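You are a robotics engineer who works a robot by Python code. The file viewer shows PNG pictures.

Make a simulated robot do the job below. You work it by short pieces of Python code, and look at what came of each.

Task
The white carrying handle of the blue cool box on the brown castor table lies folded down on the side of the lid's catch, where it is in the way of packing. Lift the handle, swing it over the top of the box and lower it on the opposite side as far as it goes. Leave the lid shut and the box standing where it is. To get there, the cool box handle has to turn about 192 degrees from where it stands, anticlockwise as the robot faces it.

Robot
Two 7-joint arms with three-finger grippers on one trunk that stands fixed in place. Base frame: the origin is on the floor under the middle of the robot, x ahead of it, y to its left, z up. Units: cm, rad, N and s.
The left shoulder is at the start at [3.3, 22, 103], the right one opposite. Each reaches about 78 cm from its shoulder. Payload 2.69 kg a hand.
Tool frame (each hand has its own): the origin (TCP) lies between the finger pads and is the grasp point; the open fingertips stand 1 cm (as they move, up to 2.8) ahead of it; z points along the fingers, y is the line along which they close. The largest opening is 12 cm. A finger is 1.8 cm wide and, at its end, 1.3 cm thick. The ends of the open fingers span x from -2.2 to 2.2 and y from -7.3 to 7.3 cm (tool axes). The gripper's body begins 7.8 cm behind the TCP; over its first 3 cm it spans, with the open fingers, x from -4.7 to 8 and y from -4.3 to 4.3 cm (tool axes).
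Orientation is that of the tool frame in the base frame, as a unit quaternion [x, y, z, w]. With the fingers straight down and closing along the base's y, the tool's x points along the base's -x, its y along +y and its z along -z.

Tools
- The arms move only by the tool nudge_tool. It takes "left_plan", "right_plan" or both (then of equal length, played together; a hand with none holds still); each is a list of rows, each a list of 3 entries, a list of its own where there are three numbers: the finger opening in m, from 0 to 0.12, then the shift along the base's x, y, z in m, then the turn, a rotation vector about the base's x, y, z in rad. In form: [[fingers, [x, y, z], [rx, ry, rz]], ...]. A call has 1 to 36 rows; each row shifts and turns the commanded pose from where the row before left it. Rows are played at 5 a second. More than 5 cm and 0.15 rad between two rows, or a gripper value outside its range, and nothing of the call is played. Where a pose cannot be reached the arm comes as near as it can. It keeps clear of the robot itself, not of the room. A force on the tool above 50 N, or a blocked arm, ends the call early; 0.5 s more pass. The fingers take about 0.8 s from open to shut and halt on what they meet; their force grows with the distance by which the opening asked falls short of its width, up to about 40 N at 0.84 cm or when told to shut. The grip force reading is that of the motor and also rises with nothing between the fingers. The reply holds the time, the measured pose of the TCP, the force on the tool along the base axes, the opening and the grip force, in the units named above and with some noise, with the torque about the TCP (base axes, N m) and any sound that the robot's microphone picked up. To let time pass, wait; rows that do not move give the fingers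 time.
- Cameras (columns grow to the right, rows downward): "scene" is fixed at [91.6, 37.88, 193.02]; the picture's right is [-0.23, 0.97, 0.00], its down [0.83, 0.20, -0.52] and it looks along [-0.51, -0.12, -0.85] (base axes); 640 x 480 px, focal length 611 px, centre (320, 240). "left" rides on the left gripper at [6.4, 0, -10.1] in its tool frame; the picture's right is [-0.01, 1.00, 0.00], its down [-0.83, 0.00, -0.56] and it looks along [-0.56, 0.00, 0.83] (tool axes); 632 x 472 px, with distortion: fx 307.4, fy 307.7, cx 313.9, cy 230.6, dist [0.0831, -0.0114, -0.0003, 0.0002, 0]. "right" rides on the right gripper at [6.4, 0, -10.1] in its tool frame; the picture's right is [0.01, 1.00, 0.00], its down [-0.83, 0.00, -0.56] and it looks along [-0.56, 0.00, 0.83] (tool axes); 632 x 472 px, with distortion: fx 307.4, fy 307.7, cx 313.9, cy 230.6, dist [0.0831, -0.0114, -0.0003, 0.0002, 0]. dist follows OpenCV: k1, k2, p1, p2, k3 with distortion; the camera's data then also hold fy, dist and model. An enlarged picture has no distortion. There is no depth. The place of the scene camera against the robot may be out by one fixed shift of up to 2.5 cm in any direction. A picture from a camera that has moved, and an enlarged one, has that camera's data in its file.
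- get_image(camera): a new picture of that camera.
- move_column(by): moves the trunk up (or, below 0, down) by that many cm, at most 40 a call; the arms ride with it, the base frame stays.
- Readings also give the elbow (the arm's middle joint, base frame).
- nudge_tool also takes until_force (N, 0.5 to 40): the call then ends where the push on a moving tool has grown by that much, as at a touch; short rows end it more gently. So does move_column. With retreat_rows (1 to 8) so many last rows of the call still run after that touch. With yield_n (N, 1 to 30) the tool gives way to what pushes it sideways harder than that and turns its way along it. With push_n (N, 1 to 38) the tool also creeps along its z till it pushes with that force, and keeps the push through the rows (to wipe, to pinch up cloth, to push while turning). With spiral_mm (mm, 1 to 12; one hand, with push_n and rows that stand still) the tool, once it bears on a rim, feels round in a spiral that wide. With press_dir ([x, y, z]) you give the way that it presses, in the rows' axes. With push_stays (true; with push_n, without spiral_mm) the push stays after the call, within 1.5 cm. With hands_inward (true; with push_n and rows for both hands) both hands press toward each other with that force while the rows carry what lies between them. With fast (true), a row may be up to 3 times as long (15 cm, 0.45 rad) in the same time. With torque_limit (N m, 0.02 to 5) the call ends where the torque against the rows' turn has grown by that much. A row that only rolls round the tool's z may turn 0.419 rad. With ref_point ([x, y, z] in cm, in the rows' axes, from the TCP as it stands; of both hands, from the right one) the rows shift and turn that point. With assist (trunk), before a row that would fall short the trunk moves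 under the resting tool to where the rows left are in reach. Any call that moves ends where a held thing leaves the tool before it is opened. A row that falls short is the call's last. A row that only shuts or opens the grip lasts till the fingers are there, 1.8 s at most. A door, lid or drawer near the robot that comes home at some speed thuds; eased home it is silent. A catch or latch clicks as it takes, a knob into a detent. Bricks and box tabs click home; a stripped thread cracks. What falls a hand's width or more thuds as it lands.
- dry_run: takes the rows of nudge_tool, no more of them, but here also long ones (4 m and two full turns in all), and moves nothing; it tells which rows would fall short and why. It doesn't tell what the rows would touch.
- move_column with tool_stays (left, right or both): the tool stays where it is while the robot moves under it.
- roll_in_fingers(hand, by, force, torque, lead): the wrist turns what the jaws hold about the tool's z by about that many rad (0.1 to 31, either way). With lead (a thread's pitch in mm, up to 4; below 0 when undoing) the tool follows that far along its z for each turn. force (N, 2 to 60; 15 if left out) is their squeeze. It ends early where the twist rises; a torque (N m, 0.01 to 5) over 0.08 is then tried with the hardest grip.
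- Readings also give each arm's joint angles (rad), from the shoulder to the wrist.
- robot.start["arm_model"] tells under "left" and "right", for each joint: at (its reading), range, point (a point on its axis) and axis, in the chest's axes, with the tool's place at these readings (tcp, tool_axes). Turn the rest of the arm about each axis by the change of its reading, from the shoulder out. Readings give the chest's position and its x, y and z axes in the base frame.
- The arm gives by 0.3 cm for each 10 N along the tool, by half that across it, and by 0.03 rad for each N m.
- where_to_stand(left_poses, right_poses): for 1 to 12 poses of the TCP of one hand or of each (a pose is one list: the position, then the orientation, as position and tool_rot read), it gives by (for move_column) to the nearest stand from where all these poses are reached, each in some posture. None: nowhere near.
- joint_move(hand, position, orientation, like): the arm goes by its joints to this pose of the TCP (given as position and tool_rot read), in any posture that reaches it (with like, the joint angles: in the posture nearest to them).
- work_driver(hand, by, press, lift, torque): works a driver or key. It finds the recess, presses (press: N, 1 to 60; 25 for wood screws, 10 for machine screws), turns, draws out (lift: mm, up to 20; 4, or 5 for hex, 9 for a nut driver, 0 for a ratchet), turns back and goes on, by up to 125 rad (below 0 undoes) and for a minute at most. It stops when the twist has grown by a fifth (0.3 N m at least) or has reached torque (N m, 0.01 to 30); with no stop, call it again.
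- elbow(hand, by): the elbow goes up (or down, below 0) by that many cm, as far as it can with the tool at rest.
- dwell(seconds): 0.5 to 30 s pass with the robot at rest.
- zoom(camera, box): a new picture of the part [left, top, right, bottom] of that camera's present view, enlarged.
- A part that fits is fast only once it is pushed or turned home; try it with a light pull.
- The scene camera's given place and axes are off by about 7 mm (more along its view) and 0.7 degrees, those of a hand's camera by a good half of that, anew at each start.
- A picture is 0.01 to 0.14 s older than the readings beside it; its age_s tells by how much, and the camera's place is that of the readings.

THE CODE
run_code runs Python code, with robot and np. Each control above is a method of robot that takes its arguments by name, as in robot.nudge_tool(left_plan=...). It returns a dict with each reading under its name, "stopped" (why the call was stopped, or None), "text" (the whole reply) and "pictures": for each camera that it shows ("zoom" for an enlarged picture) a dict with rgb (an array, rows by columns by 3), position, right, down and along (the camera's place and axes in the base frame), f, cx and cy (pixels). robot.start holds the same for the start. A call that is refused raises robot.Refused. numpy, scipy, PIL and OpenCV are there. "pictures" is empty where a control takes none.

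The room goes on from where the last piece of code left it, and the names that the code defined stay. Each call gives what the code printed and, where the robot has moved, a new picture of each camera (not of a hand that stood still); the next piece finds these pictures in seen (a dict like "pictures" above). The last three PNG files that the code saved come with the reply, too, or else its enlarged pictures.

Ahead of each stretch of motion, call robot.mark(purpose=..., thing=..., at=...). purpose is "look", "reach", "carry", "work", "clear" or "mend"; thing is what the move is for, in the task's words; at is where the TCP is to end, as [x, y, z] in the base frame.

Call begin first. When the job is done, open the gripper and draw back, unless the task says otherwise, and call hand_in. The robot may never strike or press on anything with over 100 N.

Request:
begin()

```text
The code runs in /workdir/runs/start0.
clock: 0.0
left_position: [32.88, 22.03, 113.81]
left_tool_rot: [-0.001, 1.0, -0.001, 0.001]
left_contact_force: [0.6, -0.1, -0.1]
left_ft_torque: [0.03, 0.0, 0.01]
left_opening: 11.99
left_gripper_force: 0.1
left_joint angles: [2.96, 0.705, 1.223, 1.541, -0.78, -1.97, 0.857]
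left_elbow: [15.62, 39.02, 123.54]
right_position: [34.42, -22.1, 113.62]
right_tool_rot: [0.001, 1.0, 0.0, 0.001]
right_contact_force: [0.4, -0.8, -0.2]
right_ft_torque: [0.01, 0.0, -0.02]
right_opening: 12.01
right_gripper_force: 0.1
right_joint angles: [2.96, 0.668, 1.169, 1.482, -0.785, -1.95, 0.799]
right_elbow: [16.17, -38.14, 123.99]
trunk travel left (down, up): [-39.5, 4.3]
chest position: [1.5, -0.03, 103.7]
chest axes: [[0.9485, 0.0, -0.3166], [0.0, 1.0, 0.0], [0.3166, 0.0, 0.9485]]
at 0 s; pictures: scene, right, left
```

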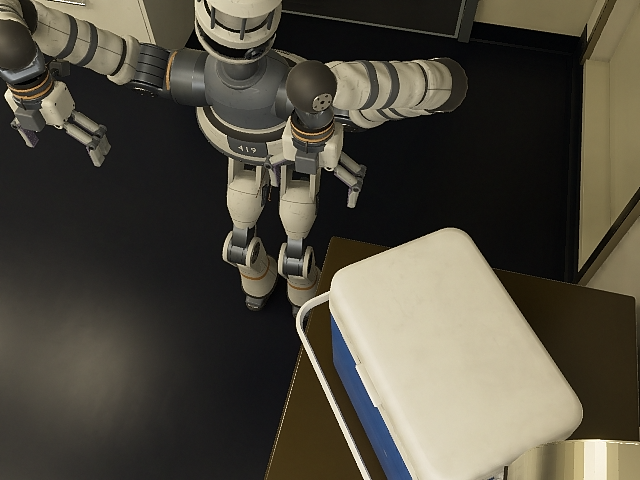

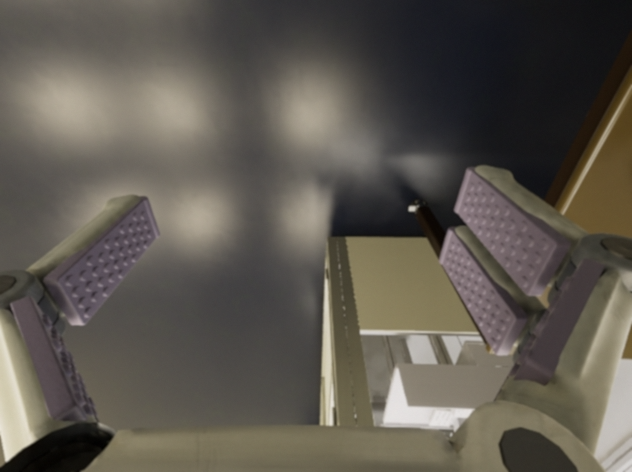

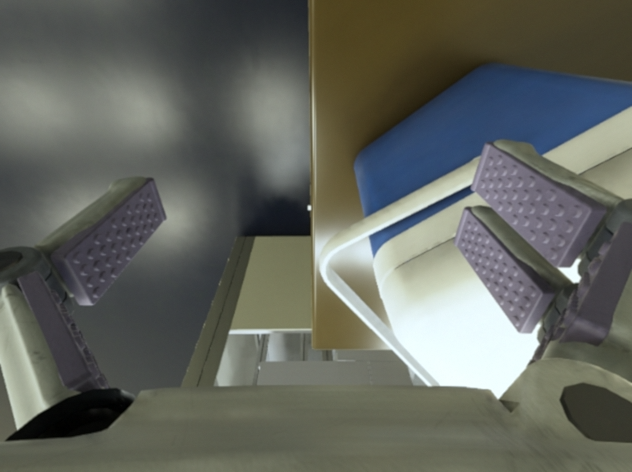

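```python
from PIL import Image
import json
s=robot.start
for k,v in s.items():
    if k not in('pictures','text'): print(k, v)
for c,p in s['pictures'].items():
    print(c,{k:v for k,v in p.items() if k!='rgb'})
z=robot.zoom(camera='scene',box=[260,200,640,480])
print(z['text'])
print({k:v for k,v in z['pictures']['zoom'].items() if k!='rgb'})
```

```text
stopped None
clock 0.0
left_position [32.88, 22.03, 113.81]
left_tool_rot [-0.001, 1.0, -0.001, 0.001]
left_contact_force [0.6, -0.1, -0.1]
left_ft_torque [0.03, 0.0, 0.01]
left_opening 11.99
left_gripper_force 0.1
left_joint angles [2.96, 0.705, 1.223, 1.541, -0.78, -1.97, 0.857]
left_elbow [15.62, 39.02, 123.54]
right_position [34.42, -22.1, 113.62]
right_tool_rot [0.001, 1.0, 0.0, 0.001]
right_contact_force [0.4, -0.8, -0.2]
right_ft_torque [0.01, 0.0, -0.02]
right_opening 12.01
right_gripper_force 0.1
right_joint angles [2.96, 0.668, 1.169, 1.482, -0.785, -1.95, 0.799]
right_elbow [16.17, -38.14, 123.99]
trunk travel left (down, up) [-39.5, 4.3]
chest position [1.5, -0.03, 103.7]
chest axes [[0.9485, 0.0, -0.3166], [0.0, 1.0, 0.0], [0.3166, 0.0, 0.9485]]
arm_model {'left': {'at': [2.96008, 0.70511, 1.22348, 1.5406, -0.77964, -1.97013, 0.85783], 'range': [[-1.15192, 2.96706], [-0.40143, 2.56563], [-2.56563, 2.56563], [0.03491, 2.51327], [-2.86234, 2.86234], [-2.00713, 2.00713], [-3.00197, 3.00197]], 'point': [[2.0, 15.42, 0.0], [2.0, 22.02, 0.0], [3.2, 27.68, 6.54], [7.26, 38.87, 23.33], [11.48, 34.78, 30.23], [19.68, 22.05, 40.47], [21.42, 22.05, 35.25]], 'axis': [[0.0, -1.0, 0.0], [-0.9836, 0.0, 0.1806], [-0.1375, -0.6482, -0.749], [0.885, 0.2592, -0.3868], [-0.4488, 0.6961, -0.5604], [-0.7165, -0.655, -0.2398], [-0.3175, 0.0001, 0.9483]], 'slides': [False, False, False, False, False, False, False], 'tcp': [26.68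, 22.05, 19.57], 'tool_axes': [[-0.9483, -0.0012, -0.3175], [-0.0011, 1.0, -0.0005], [0.3175, -0.0001, -0.9483]]}, 'right': {'at': [2.96008, 0.66776, 1.16989, 1.48178, -0.78487, -1.94971, 0.79936], 'range': [[-1.15192, 2.96706], [-0.40143, 2.56563], [-2.56563, 2.56563], [0.03491, 2.51327], [-2.86234, 2.86234], [-2.00713, 2.00713], [-3.00197, 3.00197]], 'point': [[2.0, -15.42, 0.0], [2.0, -22.02, 0.0], [3.24, -27.43, 6.75], [7.51, -38.01, 23.88], [12.06, -34.21, 30.72], [21.16, -22.06, 40.9], [22.9, -22.06, 35.69]], 'axis': [[0.0, -1.0, 0.0], [0.9836, 0.0, -0.1806], [0.1418, -0.6192, 0.7723], [-0.8619, 0.3065, 0.4039], [0.4975, 0.6651, 0.5569], [0.679, -0.6981, 0.2271], [0.3176, 0.0003, -0.9482]], 'slides': [False, False, False, False, False, False, False], 'tcp': [28.16, -22.05, 20.0], 'tool_axes': [[-0.9482, 0.0012, -0.3175], [0.0011, 1.0, 0.0007], [0.3176, 0.0003, -0.9482]]}}
scene {'position': array([ 91.6 ,  37.88, 193.02]), 'right': array([-0.233 ,  0.9725,  0.    ]), 'down': array([ 0.8279,  0.1984, -0.5246]), 'along': array([-0.5102, -0.1222, -0.8514]), 'f': 610.9, 'cx': 320.0, 'cy': 240.0, 'age_s': 0.05}
right {'position': array([ 28.18, -22.07, 123.76]), 'right': array([-5.1e-03,  1.0e+00, -5.0e-04]), 'down': array([0.8313, 0.0045, 0.5558]), 'along': array([ 0.5558,  0.0025, -0.8313]), 'f': 307.4, 'cx': 313.9, 'cy': 230.6, 'fy': 307.7, 'dist': array([ 0.0831, -0.0114, -0.0003,  0.0002,  0.    ]), 'model': 'radial', 'age_s': 0.034}
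left {'position': array([ 26.4 ,  22.03, 123.79]), 'right': array([0.0046, 1.    , 0.0014]), 'down': array([ 0.8311, -0.0045,  0.5562]), 'along': array([ 0.5562, -0.0014, -0.8311]), 'f': 307.4, 'cx': 313.9, 'cy': 230.6, 'fy': 307.7, 'dist': array([ 0.0831, -0.0114, -0.0003,  0.0002,  0.    ]), 'model': 'radial', 'age_s': 0.046}
1.68 times; it has an f, cx and cy of its own
{'position': array([ 91.6 ,  37.88, 193.02]), 'right': array([-0.233 ,  0.9725,  0.    ]), 'down': array([ 0.8279,  0.1984, -0.5246]), 'along': array([-0.5102, -0.1222, -0.8514]), 'f': 1028.9, 'cx': 101.1, 'cy': 75.8, 'age_s': 0.05}
at 0 s; pictures: 002_zoom.png
```

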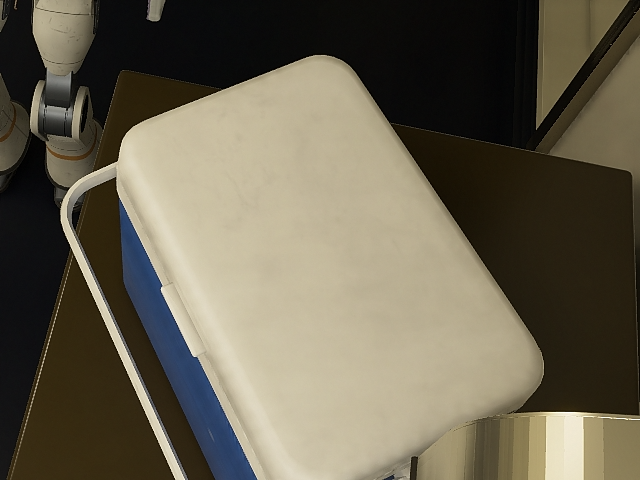

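```python
P={}
def zz(name,cam,box):
    z=robot.zoom(camera=cam,box=box); P[name]=z['pictures']['zoom']; 
    Image.fromarray(P[name]['rgb']).save(name+'.png'); print(name,{k:v for k,v in P[name].items() if k in('f','cx','cy')},P[name]['rgb'].shape)
zz('l1','left',[290,30,632,400])
zz('s1','scene',[280,260,420,365])
zz('s2','scene',[440,380,640,480])
```

```text
l1 {'f': 403.9, 'cx': 224.2, 'cy': 255.0} (472, 632, 3)
s1 {'f': 2792.7, 'cx': 182.9, 'cy': -91.4} (480, 640, 3)
s2 {'f': 1954.9, 'cx': -384.0, 'cy': -288.0} (480, 640, 3)
at 0 s; pictures: l1.png, s1.png, s2.png
```

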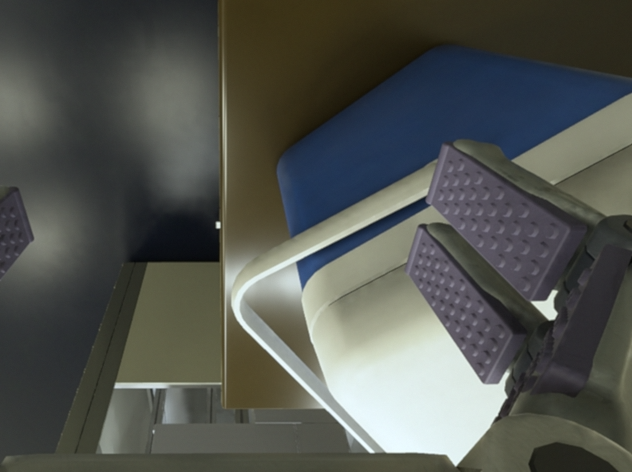

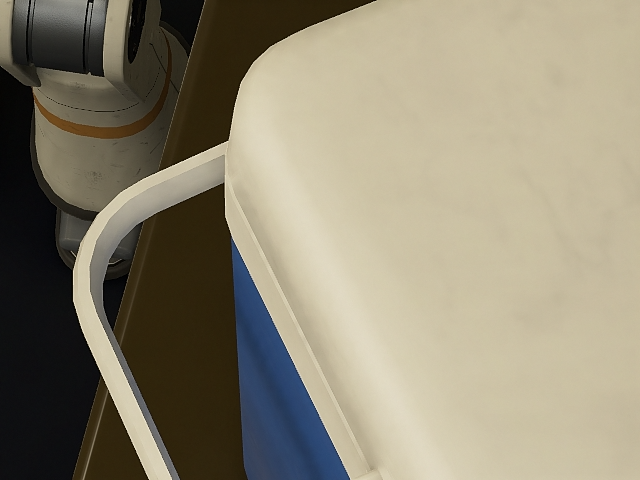

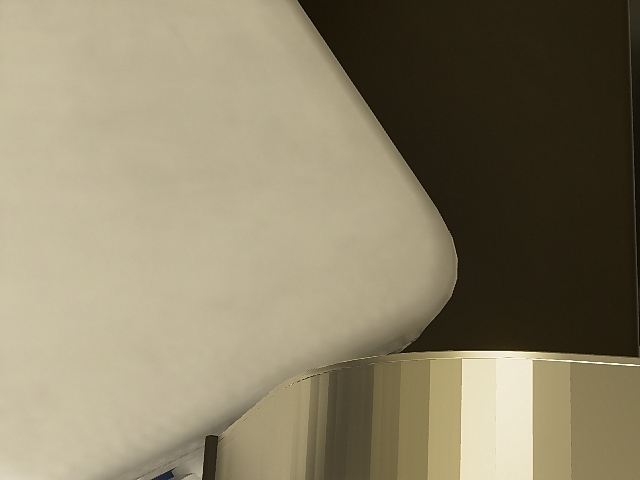

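```python
zz('l2','left',[300,200,460,320])
zz('l3','left',[310,280,470,400])
zz('l4','left',[472,50,632,230])
```

```text
l2 {'f': 1217.7, 'cx': 59.2, 'cy': 121.0} (472, 632, 3)
l3 {'f': 1239.7, 'cx': 15.9, 'cy': -195.0} (472, 632, 3)
l4 {'f': 842.4, 'cx': -218.4, 'cy': 473.6} (472, 632, 3)
at 0 s; pictures: l2.png, l3.png, l4.png
```

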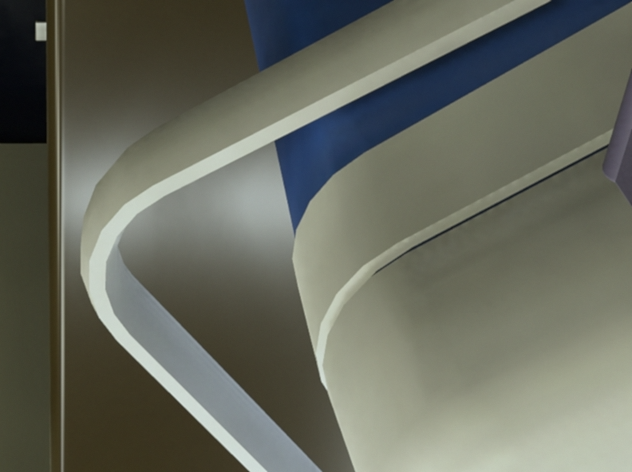

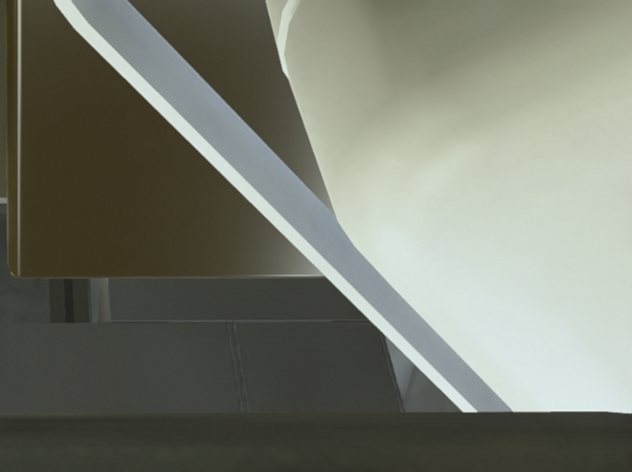

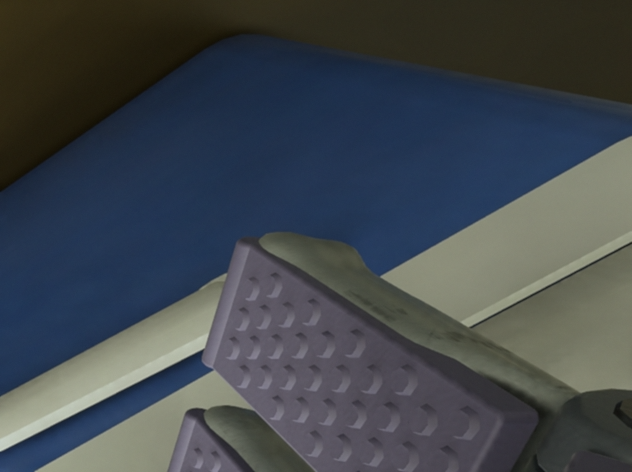

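```python
zz('s3','scene',[290,360,450,480])
zz('s4','scene',[240,60,440,210])
zz('s5','scene',[400,420,520,480])
```

```text
s3 {'f': 2443.6, 'cx': 120.0, 'cy': -480.0} (480, 640, 3)
s4 {'f': 1954.9, 'cx': 256.0, 'cy': 576.0} (480, 640, 3)
s5 {'f': 3258.2, 'cx': -426.7, 'cy': -800.0} (480, 640, 3)
at 0 s; pictures: s3.png, s4.png, s5.png
```

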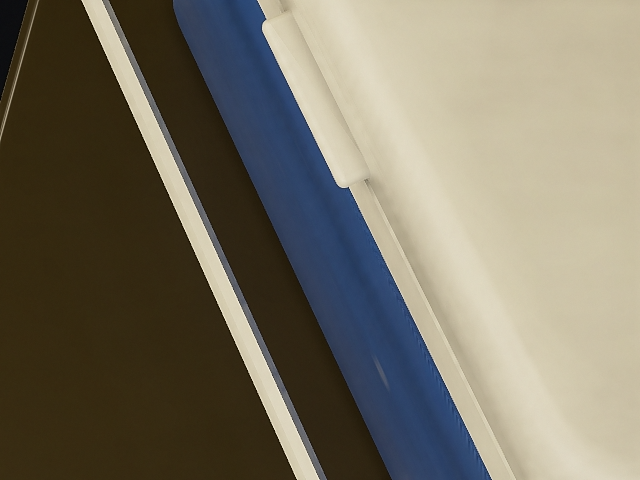

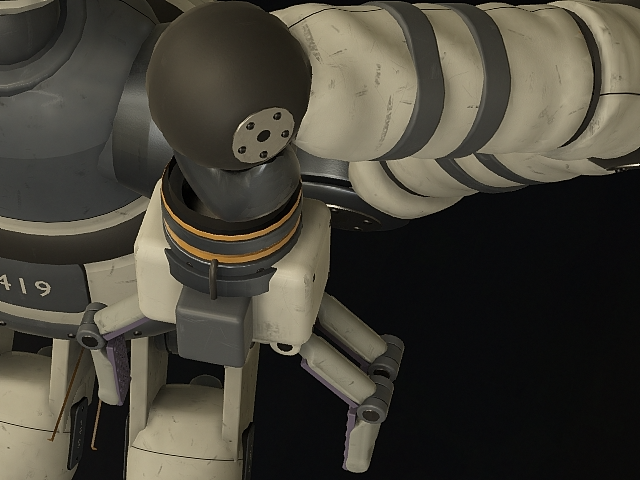

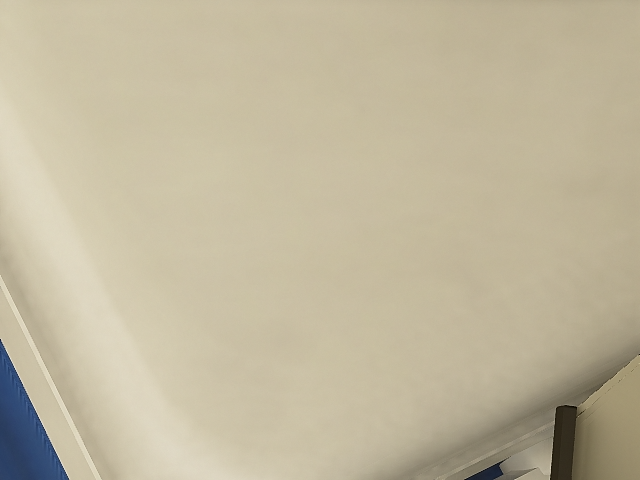

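```python
import cv2
np.set_printoptions(precision=3,suppress=True)
def ray(p,u,v):
    if 'dist' in p and p.get('dist') is not None:
        K=np.array([[p['f'],0,p['cx']],[0,p.get('fy',p['f']),p['cy']],[0,0,1]])
        x,y=cv2.undistortPoints(np.array([[[u,v]]],float),K,np.array(p['dist']))[0,0]
    else:
        x,y=(u-p['cx'])/p['f'],(v-p['cy'])/p['f']
    d=p['along']+x*p['right']+y*p['down']
    return np.array(p['position'],float),d/np.linalg.norm(d)
def proj(p,X):
    X=np.atleast_2d(X)-p['position']
    c=np.stack([X@p['right'],X@p['down'],X@p['along']],1)
    if 'dist' in p and p.get('dist') is not None:
        K=np.array([[p['f'],0,p['cx']],[0,p.get('fy',p['f']),p['cy']],[0,0,1]])
        return cv2.projectPoints(c,np.zeros(3),np.zeros(3),K,np.array(p['dist']))[0][:,0]
    return np.stack([p['f']*c[:,0]/c[:,2]+p['cx'],p['f']*c[:,1]/c[:,2]+p['cy']],1)
def plane(p,a,b):
    o,d1=ray(p,*a);_,d2=ray(p,*b);n=np.cross(d1,d2);n/=np.linalg.norm(n);return n,n@o
def hit(p,uv,pl):
    o,d=ray(p,*uv);n,c=pl;return o+d*(c-n@o)/(n@d)
def atz(p,uv,z): return hit(p,uv,(np.array([0,0,1.]),z))
def tri(*obs):
    A=np.zeros((3,3));b=np.zeros(3);R=[]
    for p,uv in obs:
        o,d=ray(p,*uv);M=np.eye(3)-np.outer(d,d);A+=M;b+=M@o;R.append((o,M))
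    X=np.linalg.solve(A,b);return X,[round(float(np.linalg.norm(M@(X-o))),2) for o,M in R]
print([k for k in P['l2']])
pl=plane(P['l3'],(80,25),(470,410))
print('bar',hit(P['s1'],(97,325),pl),hit(P['s3'],(92,0),pl),hit(P['s3'],(305,479),pl))
pl=plane(P['l2'],(140,205),(535,0))
print('arm',hit(P['s1'],(135,190),pl),hit(P['s1'],(226,148),pl))
print('corner',tri((P['s1'],(87,255)),(P['l2'],(98,262))))
S=s['pictures']['scene'];L=s['pictures']['left']
pl=plane(P['l1'],(219,0),(222,400))
print('table edge',hit(S,(330,240),pl),hit(S,(265,479),pl))
for z in (95,100,105,110):
    print(z,[atz(S,uv,z) for uv in [(331,275),(455,226),(584,415),(415,479)]])
for z in (90,95,100):
    a,b=atz(P['l3'],(80,25),z),atz(P['l3'],(470,410),z)
    c,d=atz(P['s3'],(92,0),z),atz(P['s3'],(305,479),z)
    print(z,a,b,np.degrees(np.arctan2(*(b-a)[1::-1])),c,d,np.degrees(np.arctan2(*(d-c)[1::-1])))
```

```text
['position', 'right', 'down', 'along', 'f', 'cx', 'cy', 'age_s', 'rgb']
bar [52.972 25.411 98.419] [57.297 28.494 98.095] [73.323 40.518 97.796]
arm [46.622 25.232 96.819] [44.28  28.243 97.235]
corner (array([49.56 , 23.585, 96.461]), [0.5, 0.5])
table edge [12.249 21.473 61.585] [70.851 21.297 60.411]
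95 [array([39.673, 27.502, 95.   ]), array([23.792, 48.175, 95.   ]), array([55.029, 72.609, 95.   ]), array([70.956, 47.774, 95.   ])]
100 [array([ 42.321,  28.032, 100.   ]), array([ 27.251,  47.65 , 100.   ]), array([ 56.894,  70.837, 100.   ]), array([ 72.009,  47.269, 100.   ])]
105 [array([ 44.97 ,  28.561, 105.   ]), array([ 30.71 ,  47.125, 105.   ]), array([ 58.76 ,  69.066, 105.   ]), array([ 73.062,  46.764, 105.   ])]
110 [array([ 47.619,  29.09 , 110.   ]), array([ 34.169,  46.6  , 110.   ]), array([ 60.625,  67.294, 110.   ]), array([ 74.115,  46.26 , 110.   ])]
90 [58.88  24.314 90.   ] [84.624 43.948 90.   ] 37.331330369176264 [54.372 27.694 90.   ] [71.827 40.734 90.   ] 36.76224099093936
95 [54.074 23.976 95.   ] [76.008 40.705 95.   ] 37.33133036917625 [56.179 28.188 95.   ] [72.787 40.595 95.   ] 36.76224099093938
100 [ 49.268  23.638 100.   ] [ 67.393  37.462 100.   ] 37.331330369176264 [ 57.986  28.683 100.   ] [ 73.746  40.457 100.   ] 36.762240990939375
at 0 s; pictures: none, as the robot has not moved
```

```python
from scipy.spatial.transform import Rotation as Ro, Slerp
def frame(az):
    u=np.array([np.cos(az),np.sin(az),0]);w=np.array([-np.sin(az),np.cos(az),0]);return u,w
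Z=np.array([0,0,1.])
def pose(piv,az,rad,th,a,sg,du=0):
    # th: handle angle above the horizontal, 0 = catch side
    u,w=frame(az);r=-w*np.cos(th)+Z*np.sin(th);t=w*np.sin(th)+Z*np.cos(th)
    z=np.cos(a)*u-np.sin(a)*r;y=sg*t;x=np.cross(y,z)
    return piv+rad*r+du*u,Ro.from_matrix(np.stack([x,y,z],1))
def rows(poses,p0,R0,ops):
    out=[]
    if np.isscalar(ops): ops=[ops]*len(poses)
    for (p,R),o in zip(poses,ops):
        out.append([float(o),((p-p0)/100).tolist(),(R*R0.inv()).as_rotvec().tolist()]);p0,R0=p,R
    return out
az=np.radians(37);u,w=frame(az)
piv=np.array([48.5,24,95.5])+18.5*w+2*Z
print(piv)
p0=np.array(s['left_position']);R0=Ro.from_quat(s['left_tool_rot'])
for sg in(1,-1):
  for a in (15,30,45):
    g=pose(piv,az,18.5,np.radians(-6),np.radians(a),sg)
    pre=(g[0]-8*g[1].as_matrix()[:,2],g[1])
    ps=[pre,g]+[pose(piv,az,18.5,np.radians(t),np.radians(a),sg) for t in np.linspace(-6,190,26)[1:]]
    try:
        d=robot.dry_run(left_plan=rows(ps,p0,R0,0.06));print(sg,a,d['text'][:900]);print()
    except robot.Refused as e: print(sg,a,'ref',e)
```

```text
[37.366 38.775 97.5  ]
1 15 left hand would fall short: row 19, 20, 21, 22, 23, 24, 25, 26, 27 (row 19: joint 4 at its end (1 is at the shoulder); short by 0.9 cm and 0.052 rad; another posture of the arm reaches the last pose; with assist the robot looks for a place from which the rows are in reach)

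1 30 left hand would fall short: row 25, 26, 27 (row 25: joint 2 at its end (1 is at the shoulder); short by 2.7 cm and 0.14 rad; another posture of the arm reaches the last pose; with assist the robot looks for a place from which the rows are in reach)

1 45 left hand would fall short: row 1, 2 (row 1: the arm would meet the robot's body; short by 3.0 cm and 0.209 rad; another posture of the arm reaches the last pose; with assist the robot looks for a place from which the rows are in reach)

-1 15 left hand would fall short: row 1, 2, 3, 4, 5, 6, 7, 8, 9, 10, 11, 12, 13, 14, 15, 16, 17, 18, 19, 20, 21, 22, 23, 24, 25, 26, 27 (row 1: joint 4 at its end (1 is at the shoulder); short by 10.3 cm and 1.222 rad; another posture of the arm reaches the last pose; with assist the robot looks for a place from which the rows are in reach)

-1 30 left hand would fall short: row 1, 2, 3, 4, 5, 6, 7, 8, 9, 10, 11, 12, 13, 14, 15, 16, 17, 18, 19, 20, 21, 22, 23, 24, 25, 26, 27 (row 1: joint 6, 7 at its end (1 is at the shoulder); short by 8.9 cm and 1.082 rad; another posture of the arm reaches the last pose; with assist the robot looks for a place from which the rows are in reach)

-1 45 left hand would fall short: row 1, 2, 3, 4, 5, 6, 7, 8, 9, 10, 11, 12, 13, 14, 15, 16, 17, 18, 19, 20, 21, 22, 23, 24, 25, 26, 27 (row 1: joint 6, 7 at its end (1 is at the shoulder); short by 10.1 cm and 1.257 rad; another posture of the arm reaches the last pose; with assist the robot looks for a place from which the rows are in reach)
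at 0 s; pictures: scene
```

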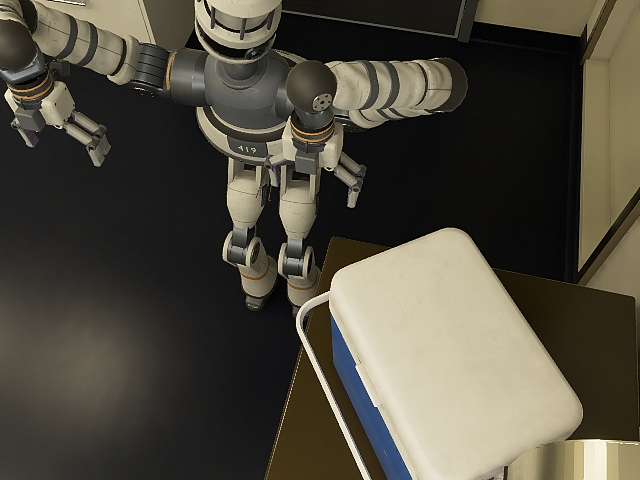

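```python
for a in (33,36,39,42):
    sg=1
    g=pose(piv,az,18.5,np.radians(-6),np.radians(a),sg)
    pre=(g[0]-7*g[1].as_matrix()[:,2],g[1])
    ps=[pre,g]+[pose(piv,az,18.5,np.radians(t),np.radians(a),sg) for t in np.linspace(-6,190,26)[1:]]
    d=robot.dry_run(left_plan=rows(ps,p0,R0,0.06));print(sg,a,d['text'][:900]);print()
print(d.keys())
M=s['arm_model']['left']
CP=np.array(s['chest position']);CA=np.array(s['chest axes']).T
def fk(q,CP=CP,CA=CA):
    R=np.eye(3);t=np.zeros(3);pts=[]
    for i in range(7):
        ax=np.array(M['axis'][i]);pt=np.array(M['point'][i]);pts.append(R@pt+t)
        Ri=Ro.from_rotvec(ax/np.linalg.norm(ax)*(q[i]-M['at'][i])).as_matrix()
        t=R@(pt-Ri@pt)+t;R=R@Ri
    p=R@np.array(M['tcp'])+t;Rt=R@np.array(M['tool_axes']).T
    return CP+CA@p,CA@Rt,np.array([CP+CA@x for x in pts])
print(fk(M['at']))
```

```text
1 33 left hand would fall short: row 25, 26, 27 (row 25: joint 2 at its end (1 is at the shoulder); short by 2.3 cm and 0.122 rad; another posture of the arm reaches the last pose; with assist the robot looks for a place from which the rows are in reach)

1 36 left hand would fall short: row 1, 25 (row 1: the arm would meet the robot's body; short by 0.7 cm and 0.052 rad; another posture of the arm reaches the last pose; with assist the robot looks for a place from which the rows are in reach)

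1 39 left hand would fall short: row 1 (row 1: the arm would meet the robot's body; short by 1.0 cm and 0.07 rad; another posture of the arm reaches the last pose; with assist the robot looks for a place from which the rows are in reach)

1 42 left hand would fall short: row 1 (row 1: the arm would meet the robot's body; short by 1.8 cm and 0.122 rad; another posture of the arm reaches the last pose; with assist the robot looks for a place from which the rows are in reach)

dict_keys(['stopped', 'text', 'left hand would fall short', 'pictures'])
(array([ 33.002,  22.02 , 113.815]), array([[-1.   , -0.001,  0.001],
       [-0.001,  1.   , -0.   ],
       [-0.001, -0.   , -1.   ]]), array([[  3.397,  15.39 , 103.067],
       [  3.397,  21.99 , 103.067],
       [  6.606,  27.65 , 108.89 ],
       [ 15.772,  38.84 , 123.53 ],
       [ 21.96 ,  34.75 , 128.739],
       [ 32.979,  22.02 , 135.855],
       [ 32.977,  22.02 , 130.353]]))
at 0 s; pictures: scene
```

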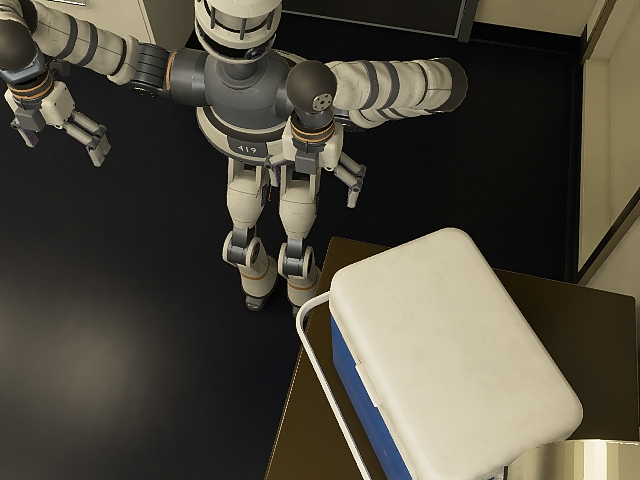

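```python
A=np.radians(40)
g=pose(piv,az,18.5,np.radians(-6),A,1)
pre=(g[0]-7.5*u,g[1])
print(g[0],pre[0],g[1].as_quat())
N=14
sl=Slerp([0,1],Ro.concatenate([R0,pre[1]]))
ctrl=pre[0]-6*u+np.array([0,0,3.])
app=[((1-t)**2*p0+2*t*(1-t)*ctrl+t*t*pre[0],sl(t)) for t in np.linspace(0,1,N+1)[1:]]
ps=app+[g]+[pose(piv,az,18.5,np.radians(t),A,1) for t in np.linspace(-6,190,22)[1:]]
print(robot.dry_run(left_plan=rows(ps,p0,R0,0.06))['text'])
def cam(p,R):
    m=R.as_matrix();c=dict(L);c.update(position=p+m@[6.4,0,-10.1],right=m@[0,1,0],down=m@[-.831,0,-.556],along=m@[-.556,0,.831]);return c
for i,(p,R) in enumerate(app):
    c=cam(p,R);print(i+1,p,round(p@u,1),c['position'],proj(c,piv),proj(c,g[0]))
```

```text
[48.439 24.081 95.566] [42.449 19.567 95.566] [0.105 0.675 0.728 0.054]
every row is in reach
1 [ 33.563  21.212 111.695] 39.6 [ 27.048  20.152 121.665] [[498.427 155.31 ]] [[324.891 255.25 ]]
2 [ 34.245  20.492 109.705] 39.7 [ 27.619  18.388 119.433] [[493.069 142.955]] [[320.147 258.667]]
3 [ 34.928  19.872 107.839] 39.9 [ 28.176  16.76  117.204] [[487.342 129.709]] [[317.195 261.601]]
4 [ 35.611  19.35  106.099] 40.1 [ 28.72   15.283 114.984] [[480.715 115.668]] [[315.8   263.769]]
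5 [ 36.294  18.927 104.483] 40.4 [ 29.254  13.97  112.779] [[472.748 100.991]] [[315.647 264.946]]
6 [ 36.978  18.603 102.993] 40.7 [ 29.778  12.833 110.599] [[463.108  85.871]] [[316.359 264.992]]
7 [ 37.661  18.378 101.627] 41.1 [ 30.296  11.885 108.451] [[451.581  70.495]] [[317.528 263.865]]
8 [ 38.345  18.251 100.387] 41.6 [ 30.809  11.134 106.348] [[438.054  55.02 ]] [[318.749 261.632]]
9 [39.028 18.223 99.271] 42.1 [ 31.321  10.591 104.302] [[422.492  39.547]] [[319.663 258.457]]
10 [39.712 18.295 98.28 ] 42.7 [ 31.833  10.261 102.325] [[404.902  24.1  ]] [[319.99 254.59]]
11 [40.396 18.464 97.414] 43.4 [ 32.349  10.152 100.432] [[385.299   8.625]] [[319.559 250.339]]
12 [41.08  18.733 96.673] 44.1 [32.869 10.266 98.637] [[363.671  -7.024]] [[318.321 246.047]]
13 [41.765 19.101 96.057] 44.9 [33.398 10.606 96.954] [[339.942 -23.093]] [[316.361 242.068]]
14 [42.449 19.567 95.566] 45.7 [33.936 11.173 95.4  ] [[313.943 -39.947]] [[313.9   238.759]]
at 0 s; pictures: scene
```

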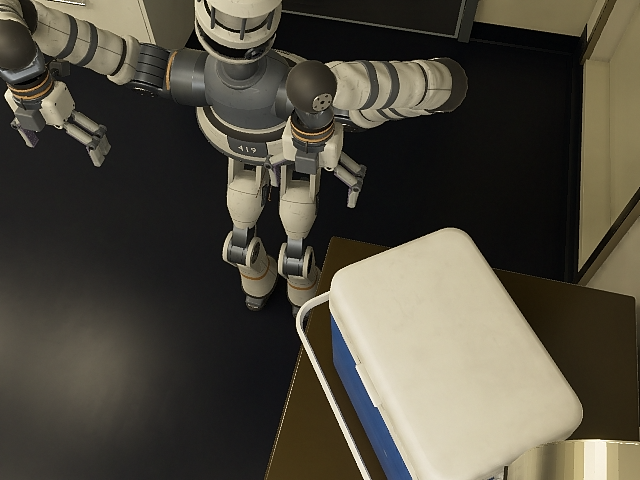

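```python
robot.mark(purpose='reach',thing='white carrying handle of the cool box',at=g[0].tolist())
ops=np.linspace(0.12,0.06,N+1)[1:]
r=robot.nudge_tool(left_plan=rows(app[:8],p0,R0,ops[:8]))
print(r['text'])
cur=app[7]
P['m']=robot.get_image(camera='left')['pictures']['left']
zz('m1','left',[360,0,520,120])
zz('m2','left',[240,200,400,320])
zz('m3','left',[200,0,632,400])
```

```text
clock: 2.1
left_position: [38.25, 18.23, 100.45]
left_tool_rot: [0.065, 0.889, 0.452, 0.034]
left_contact_force: [0.1, 1.0, 0.0]
left_ft_torque: [0.02, 0.01, 0.02]
left_opening: 8.58
left_gripper_force: 0.1
left_joint angles: [2.765, 0.079, 0.915, 1.754, -1.169, -1.881, 1.028]
left_elbow: [23.47, 22.14, 124.37]
right_position: [34.36, -21.97, 113.78]
right_tool_rot: [0.001, 1.0, 0.0, 0.001]
right_contact_force: [-0.1, 0.8, 0.2]
right_ft_torque: [0.01, -0.01, 0.0]
right_opening: 12.01
right_gripper_force: 0.1
right_joint angles: [2.962, 0.667, 1.169, 1.482, -0.785, -1.95, 0.799]
right_elbow: [15.93, -37.97, 124.02]
left joints allow a turn about the tool's z of: [4.014, -2.094]
trunk travel left (down, up): [-39.5, 4.3]
chest position: [1.47, -0.01, 103.7]
chest axes: [[0.9487, -0.0001, -0.3162], [0.0, 1.0, -0.0002], [0.3162, 0.0001, 0.9487]]
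m1 {'f': 1262.6, 'cx': -181.2, 'cy': 907.7} (472, 632, 3)
m2 {'f': 1217.7, 'cx': 292.1, 'cy': 121.0} (472, 632, 3)
m3 {'f': 378.0, 'cx': 250.4, 'cy': 270.3} (472, 632, 3)
at 2 s; pictures: scene, left, m1.png, m2.png, m3.png
```

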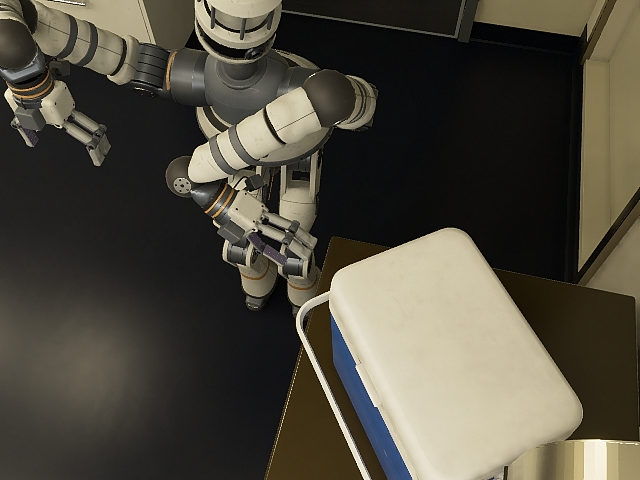

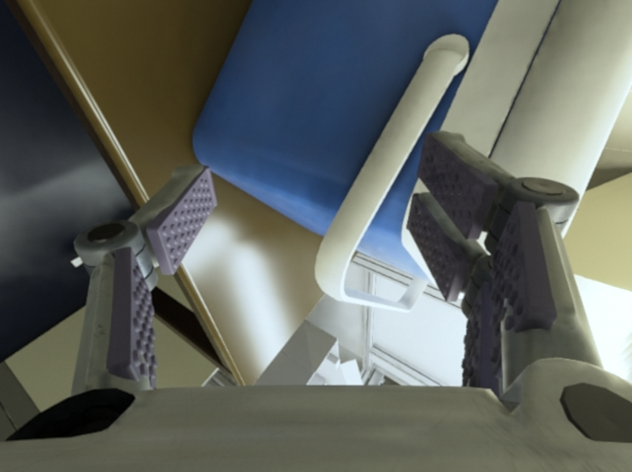

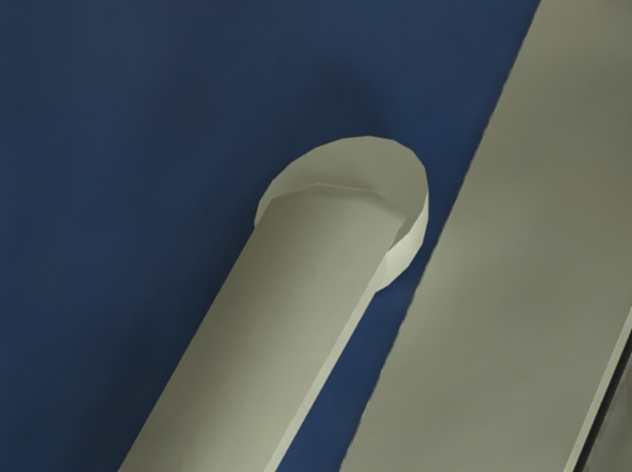

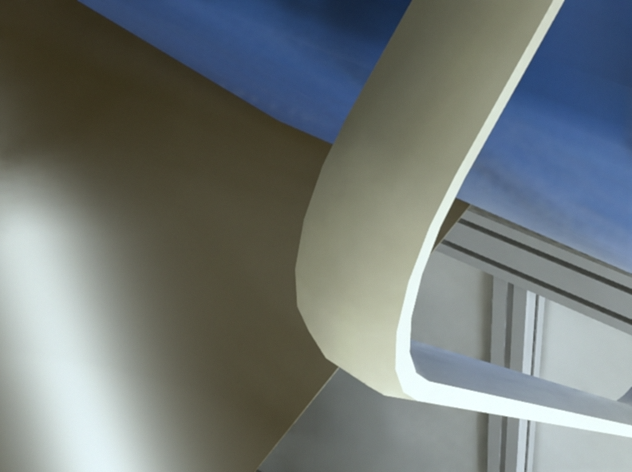

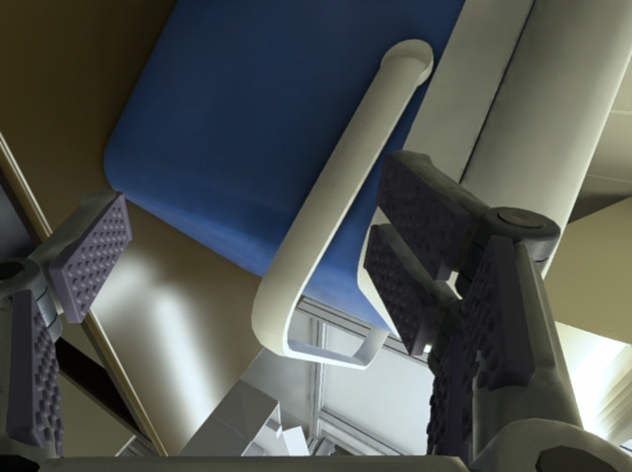

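```python
zz('m4','left',[310,240,430,330])
plo=plane(P['l2'],(175,174),(518,0)); pli=plane(P['l2'],(170,196),(550,0))
a1,a2=hit(P['m2'],(445,195),plo),hit(P['m1'],(370,280),plo)
b1,b2=hit(P['m2'],(455,198),pli),hit(P['m1'],(376,292),pli)
print(a1,a2,b1,b2)
for x,y in((a1,a2),(b1,b2)):
    d=y-x;print(np.degrees(np.arctan2(d[1],d[0]))-90,np.degrees(np.arcsin(d[2]/np.linalg.norm(d))))
print('end of strap top',hit(P['m1'],(405,219),plo))
print('boss bottom',tri((P['l4'],(205,284)),(P['m1'],(255,222))))
print('bar start outer',tri((P['l2'],(116,338)),(P['m2'],(418,400))))
print('inner',tri((P['l2'],(126,326)),(P['m2'],(427,379))))
im=Image.fromarray(P['l2']['rgb']).crop((60,130,300,380)).resize((960,1000),Image.BICUBIC);im.save('c1.png')
im=Image.fromarray(P['m2']['rgb']).crop((270,170,510,420)).resize((960,1000),Image.BICUBIC);im.save('c2.png')
```

```text
m4 {'f': 1628.6, 'cx': 22.2, 'cy': -49.5} (472, 632, 3)
[45.485 24.071 98.586] [37.423 34.966 99.897] [45.912 24.47  98.551] [37.652 35.146 99.983]
36.50418443108673 5.521059836718039
37.730028259161884 6.052985464354132
end of strap top [ 36.701  35.915 100.034]
boss bottom (array([36.761, 35.875, 97.454]), [0.12, 0.12])
bar start outer (array([51.003, 23.595, 98.208]), [0.02, 0.02])
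inner (array([50.515, 23.848, 98.268]), [0.01, 0.01])
at 2 s; pictures: m4.png, c1.png, c2.png
```

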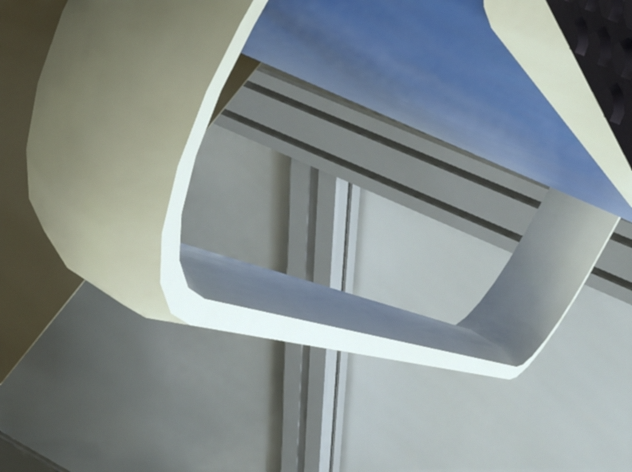

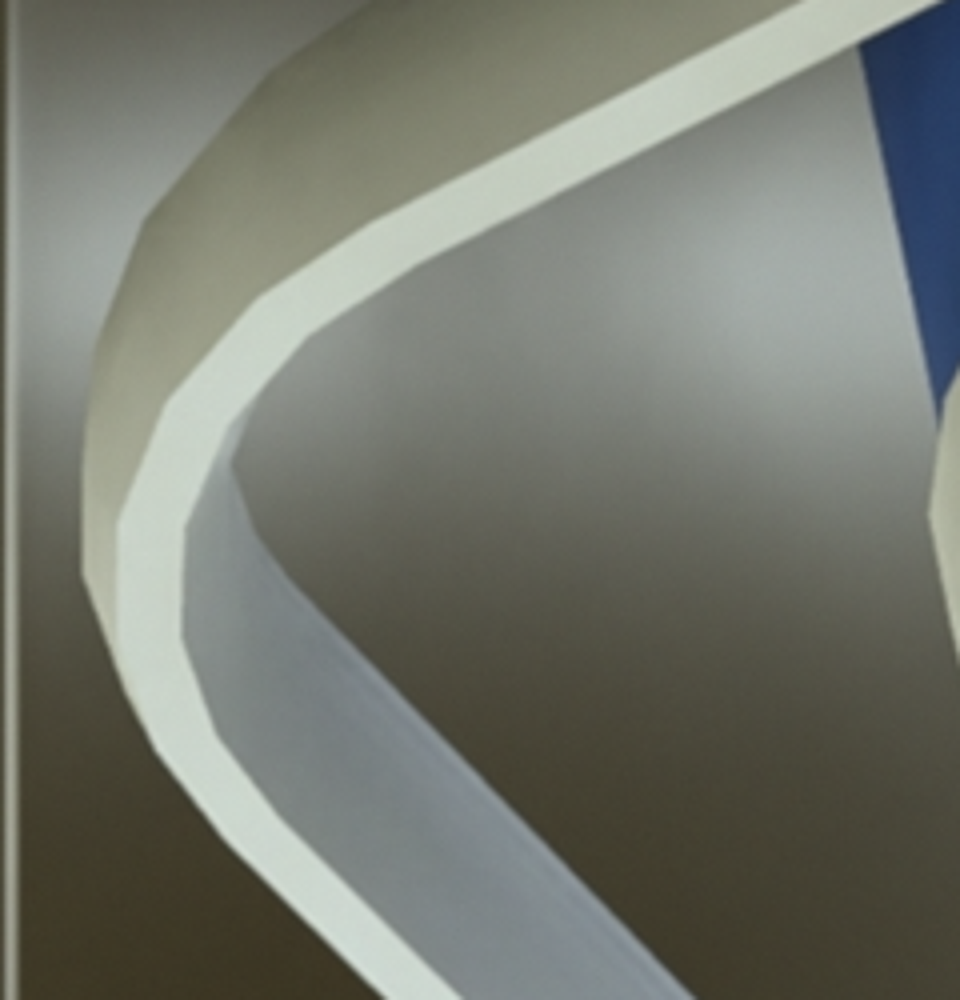

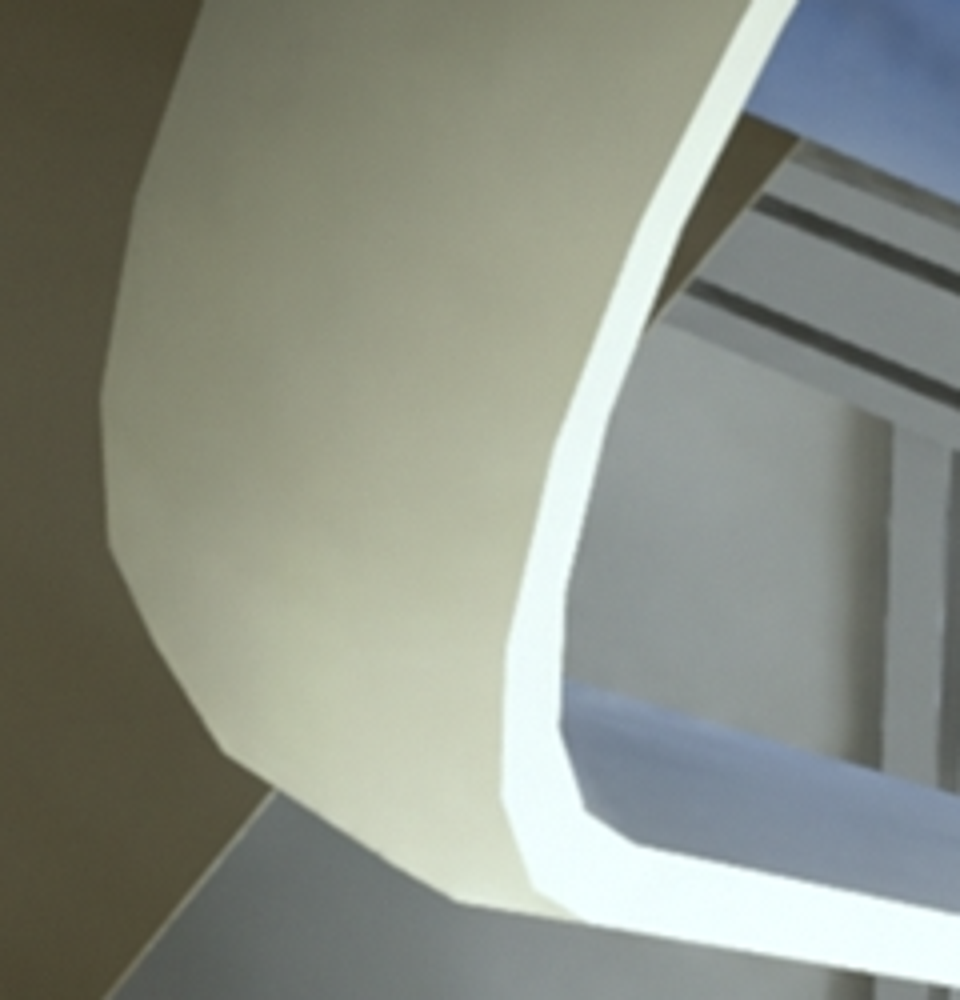

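```python
v1=[(376,220),(260,297),(165,405),(118,525),(116,650),(155,750),(225,840)]
v2=[(752,0),(640,225),(555,445),(507,645),(500,800),(533,890),(590,922)]
V=[]
for a,b in zip(v1,v2):
    X,e=tri((P['l2'],(60+a[0]/4,130+a[1]/4)),(P['m2'],(270+b[0]/4,170+b[1]/4)));V.append(X);print(X,e,round(X@u,2),round(X@w,2))
# bar direction
pl=plane(P['l3'],(72,30),(460,410))
x1,x2=hit(P['m4'],(192,325),pl),hit(P['m4'],(513,378),pl);print(x1,x2,np.degrees(np.arctan2(*(x2-x1)[1::-1])))
# rim lines (horizontal)
for nm,a,b in (('m1',(540,0),(340,471)),('m3',(465,0),(378,205)),('m3',(535,0),(460,185)),('l2',(350,160),(631,3)),('l4',(0,190),(215,45))):
    x1,x2=atz(P[nm],a,100),atz(P[nm],b,100);print(nm,np.degrees(np.arctan2(*(x2-x1)[1::-1]))%90)
uo=(a1@u+a2@u)/2;print('outer u',uo)
for nm,uv in (('top',(405,219)),('bot',(272,199)),('mid',(320,183))):
    X=hit(P['m1'],uv,(u,uo));print(nm,X,X@w)
# boss face outline
pts=[(255,220),(262,195),(275,176),(295,159),(320,146),(345,138),(369,136),(393,140),(412,152),(424,170),(427,195),(415,220),(400,240)]
from scipy.optimize import least_squares
for du in(0,.3):
    Q=np.array([hit(P['m1'],p,(u,uo+du)) for p in pts]);q=np.stack([Q@w,Q[:,2]],1)
    f=least_squares(lambda c:np.linalg.norm(q-c[:2],axis=1)-c[2],[*q.mean(0),1.5]);print(du,f.x,np.abs(f.fun).max())
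for uv in((412,0),(330,148),(555,0),(458,170)):
    X=hit(P['m2'],uv,(u,uo));print(X,X@w)
# lid
for uv in((535,0),(460,185),(631,55),(560,230)):
    X=hit(P['m3'],uv,(u,uo+1.5));print('lid',X,X@w)
for z in(104,106,108):
    print(z,[(round(X@u,1),round(X@w,1)) for X in [atz(S,uv,z) for uv in [(345,338),(405,470),(480,252),(565,378),(360,262),(440,230),(500,468)]]])
print([(round(X@u,1),round(X@w,1)) for X in [atz(P['s1'],(135,183),98.5),atz(P['s1'],(226,141),99),atz(P['s3'],(82,0),98.2),atz(P['s3'],(295,479),98.2)]])
```

```text
[45.203 24.432 98.638] [0.03, 0.03] 50.8 -7.69
[45.958 23.697 98.504] [0.0, 0.0] 50.96 -8.73
[46.898 23.108 98.417] [0.03, 0.03] 51.36 -9.77
[48.02  22.812 98.314] [0.03, 0.03] 52.08 -10.68
[49.217 22.818 98.228] [0.05, 0.05] 53.04 -11.4
[50.204 23.094 98.201] [0.03, 0.03] 53.99 -11.77
[51.085 23.615 98.185] [0.04, 0.04] 55.01 -11.88
[49.465 22.655 98.834] [69.38  38.065 99.16 ] 37.73264079520158
m1 38.051379489047086
m3 38.11174673835081
m3 40.67064643993156
l2 36.78076094949441
l4 35.92766087851038
outer u 50.87112560735121
top [ 36.685  35.847 100.051] 6.5509469945156695
bot [36.534 36.047 97.679] 6.801513383613305
mid [36.314 36.339 98.39 ] 7.166878710171355
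0 [ 6.751 98.857  1.388] 0.017637150520896094
0.3 [ 7.003 98.743  1.409] 0.0179076730901242
[43.685 26.557 96.46 ] -5.081265699095373
[45.529 24.111 96.172] -8.143962591679411
[43.222 27.172 98.968] -4.310533968416188
[45.239 24.495 98.597] -7.662580915967803
lid [ 34.473  41.275 103.855] 12.216886521554951
lid [ 41.446  32.021 103.934] 0.6307138842849097
lid [ 36.452  38.649 108.822] 8.929266560633765
lid [ 42.183  31.043 108.706] -0.5939558303132569
104 [(np.float64(63.7), np.float64(-6.6)), (np.float64(84.8), np.float64(-7.1)), (np.float64(58.6), np.float64(20.9)), (np.float64(82.7), np.float64(21.1)), (np.float64(52.3), np.float64(1.4)), (np.float64(52.1), np.float64(16.9)), (np.float64(89.8), np.float64(5.1))]
106 [(np.float64(64.4), np.float64(-7.0)), (np.float64(85.0), np.float64(-7.5)), (np.float64(59.5), np.float64(19.9)), (np.float64(83.0), np.float64(20.0)), (np.float64(53.3), np.float64(0.8)), (np.float64(53.1), np.float64(15.9)), (np.float64(90.0), np.float64(4.4))]
108 [(np.float64(65.1), np.float64(-7.4)), (np.float64(85.3), np.float64(-7.9)), (np.float64(60.3), np.float64(18.8)), (np.float64(83.3), np.float64(19.0)), (np.float64(54.3), np.float64(0.3)), (np.float64(54.1), np.float64(15.0)), (np.float64(90.1), np.float64(3.8))]
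[(np.float64(52.9), np.float64(-8.1)), (np.float64(52.9), np.float64(-4.4)), (np.float64(62.8), np.float64(-12.1)), (np.float64(82.9), np.float64(-12.2))]
at 2 s; pictures: none, as the robot has not moved
```

```python
az=np.radians(37.2);u37,w37=frame(np.radians(37));u,w=frame(az)
piv=50.87*u37+6.75*w37+98.86*Z   # on the strap's outer face
def loc(X): return np.array([(X-piv)@u,(X-piv)@w,X[2]-piv[2]])
print([loc(x) for x in V])
def sup(p,a,b):
    n,c=plane(p,a,b);ctr=piv+15*u
    if n@ctr>c:n,c=-n,-c
    return np.array([n@u,n@w,n[2]]),c-n@piv
for nm,a,b in (('l3',(356,251),(510,410)),('l3',(337,222),(355,250)),('l3',(290,85),(337,222)),('m3',(631,55),(560,230)),('l2',(293,260),(322,382))):
    print(nm,sup(P[nm],a,b))
zz('m5','left',[540,130,632,290])
zz('m6','left',[380,190,460,300])
im=Image.fromarray(P['l3']['rgb']).crop((240,0,560,420)).resize((768,1008),Image.BICUBIC);im.save('c1.png')
# rim top outline and lid foot outline
for uv in((612,130),(410,236),(372,257),(340,290),(322,320),(316,352),(322,382)): print('rim',loc(atz(P['l2'],uv,103.85)))
for uv in((606,149),(415,250),(378,271),(348,298),(330,330),(323,360)): print('lid',loc(atz(P['l2'],uv,104)))
pl=plane(P['l2'],(612,130),(410,236));print(loc(hit(P['m1'],(631,310),pl)),loc(hit(P['m1'],(565,470),pl)))
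```

```text
[array([ -0.116, -14.441,  -0.222]), array([  0.041, -15.483,  -0.356]), array([  0.434, -16.52 ,  -0.443]), array([  1.148, -17.435,  -0.546]), array([  2.106, -18.153,  -0.632]), array([  3.058, -18.531,  -0.659]), array([  4.075, -18.649,  -0.675])]
l3 (array([-0.002, -0.903,  0.43 ]), np.float64(15.242370814428504))
l3 (array([-0.139, -0.953,  0.27 ]), np.float64(13.773117922977512))
l3 (array([-0.299, -0.952,  0.066]), np.float64(11.325639382481747))
m3 (array([-0.111, -0.012,  0.994]), np.float64(9.707350257607771))
l2 (array([-0.364, -0.931, -0.006]), np.float64(10.514910718925831))
m5 {'f': 948.5, 'cx': -325.5, 'cy': 296.3} (472, 632, 3)
m6 {'f': 1330.5, 'cx': -136.6, 'cy': 174.6} (472, 632, 3)
rim [ 0.905 -4.523  4.99 ]
rim [ 0.871 -8.997  4.99 ]
rim [ 0.89  -9.916  4.99 ]
rim [  1.287 -10.929   4.99 ]
rim [  1.812 -11.691   4.99 ]
rim [  2.576 -12.299   4.99 ]
rim [  3.484 -12.68    4.99 ]
lid [ 1.134 -4.807  5.14 ]
lid [ 1.141 -9.065  5.14 ]
lid [ 1.178 -9.969  5.14 ]
lid [  1.459 -10.863   5.14 ]
lid [  2.041 -11.654   5.14 ]
lid [  2.743 -12.247   5.14 ]
[ 1.025 -0.769  4.885] [ 0.995 -3.697  4.895]
at 2 s; pictures: m5.png, m6.png, c1.png
```

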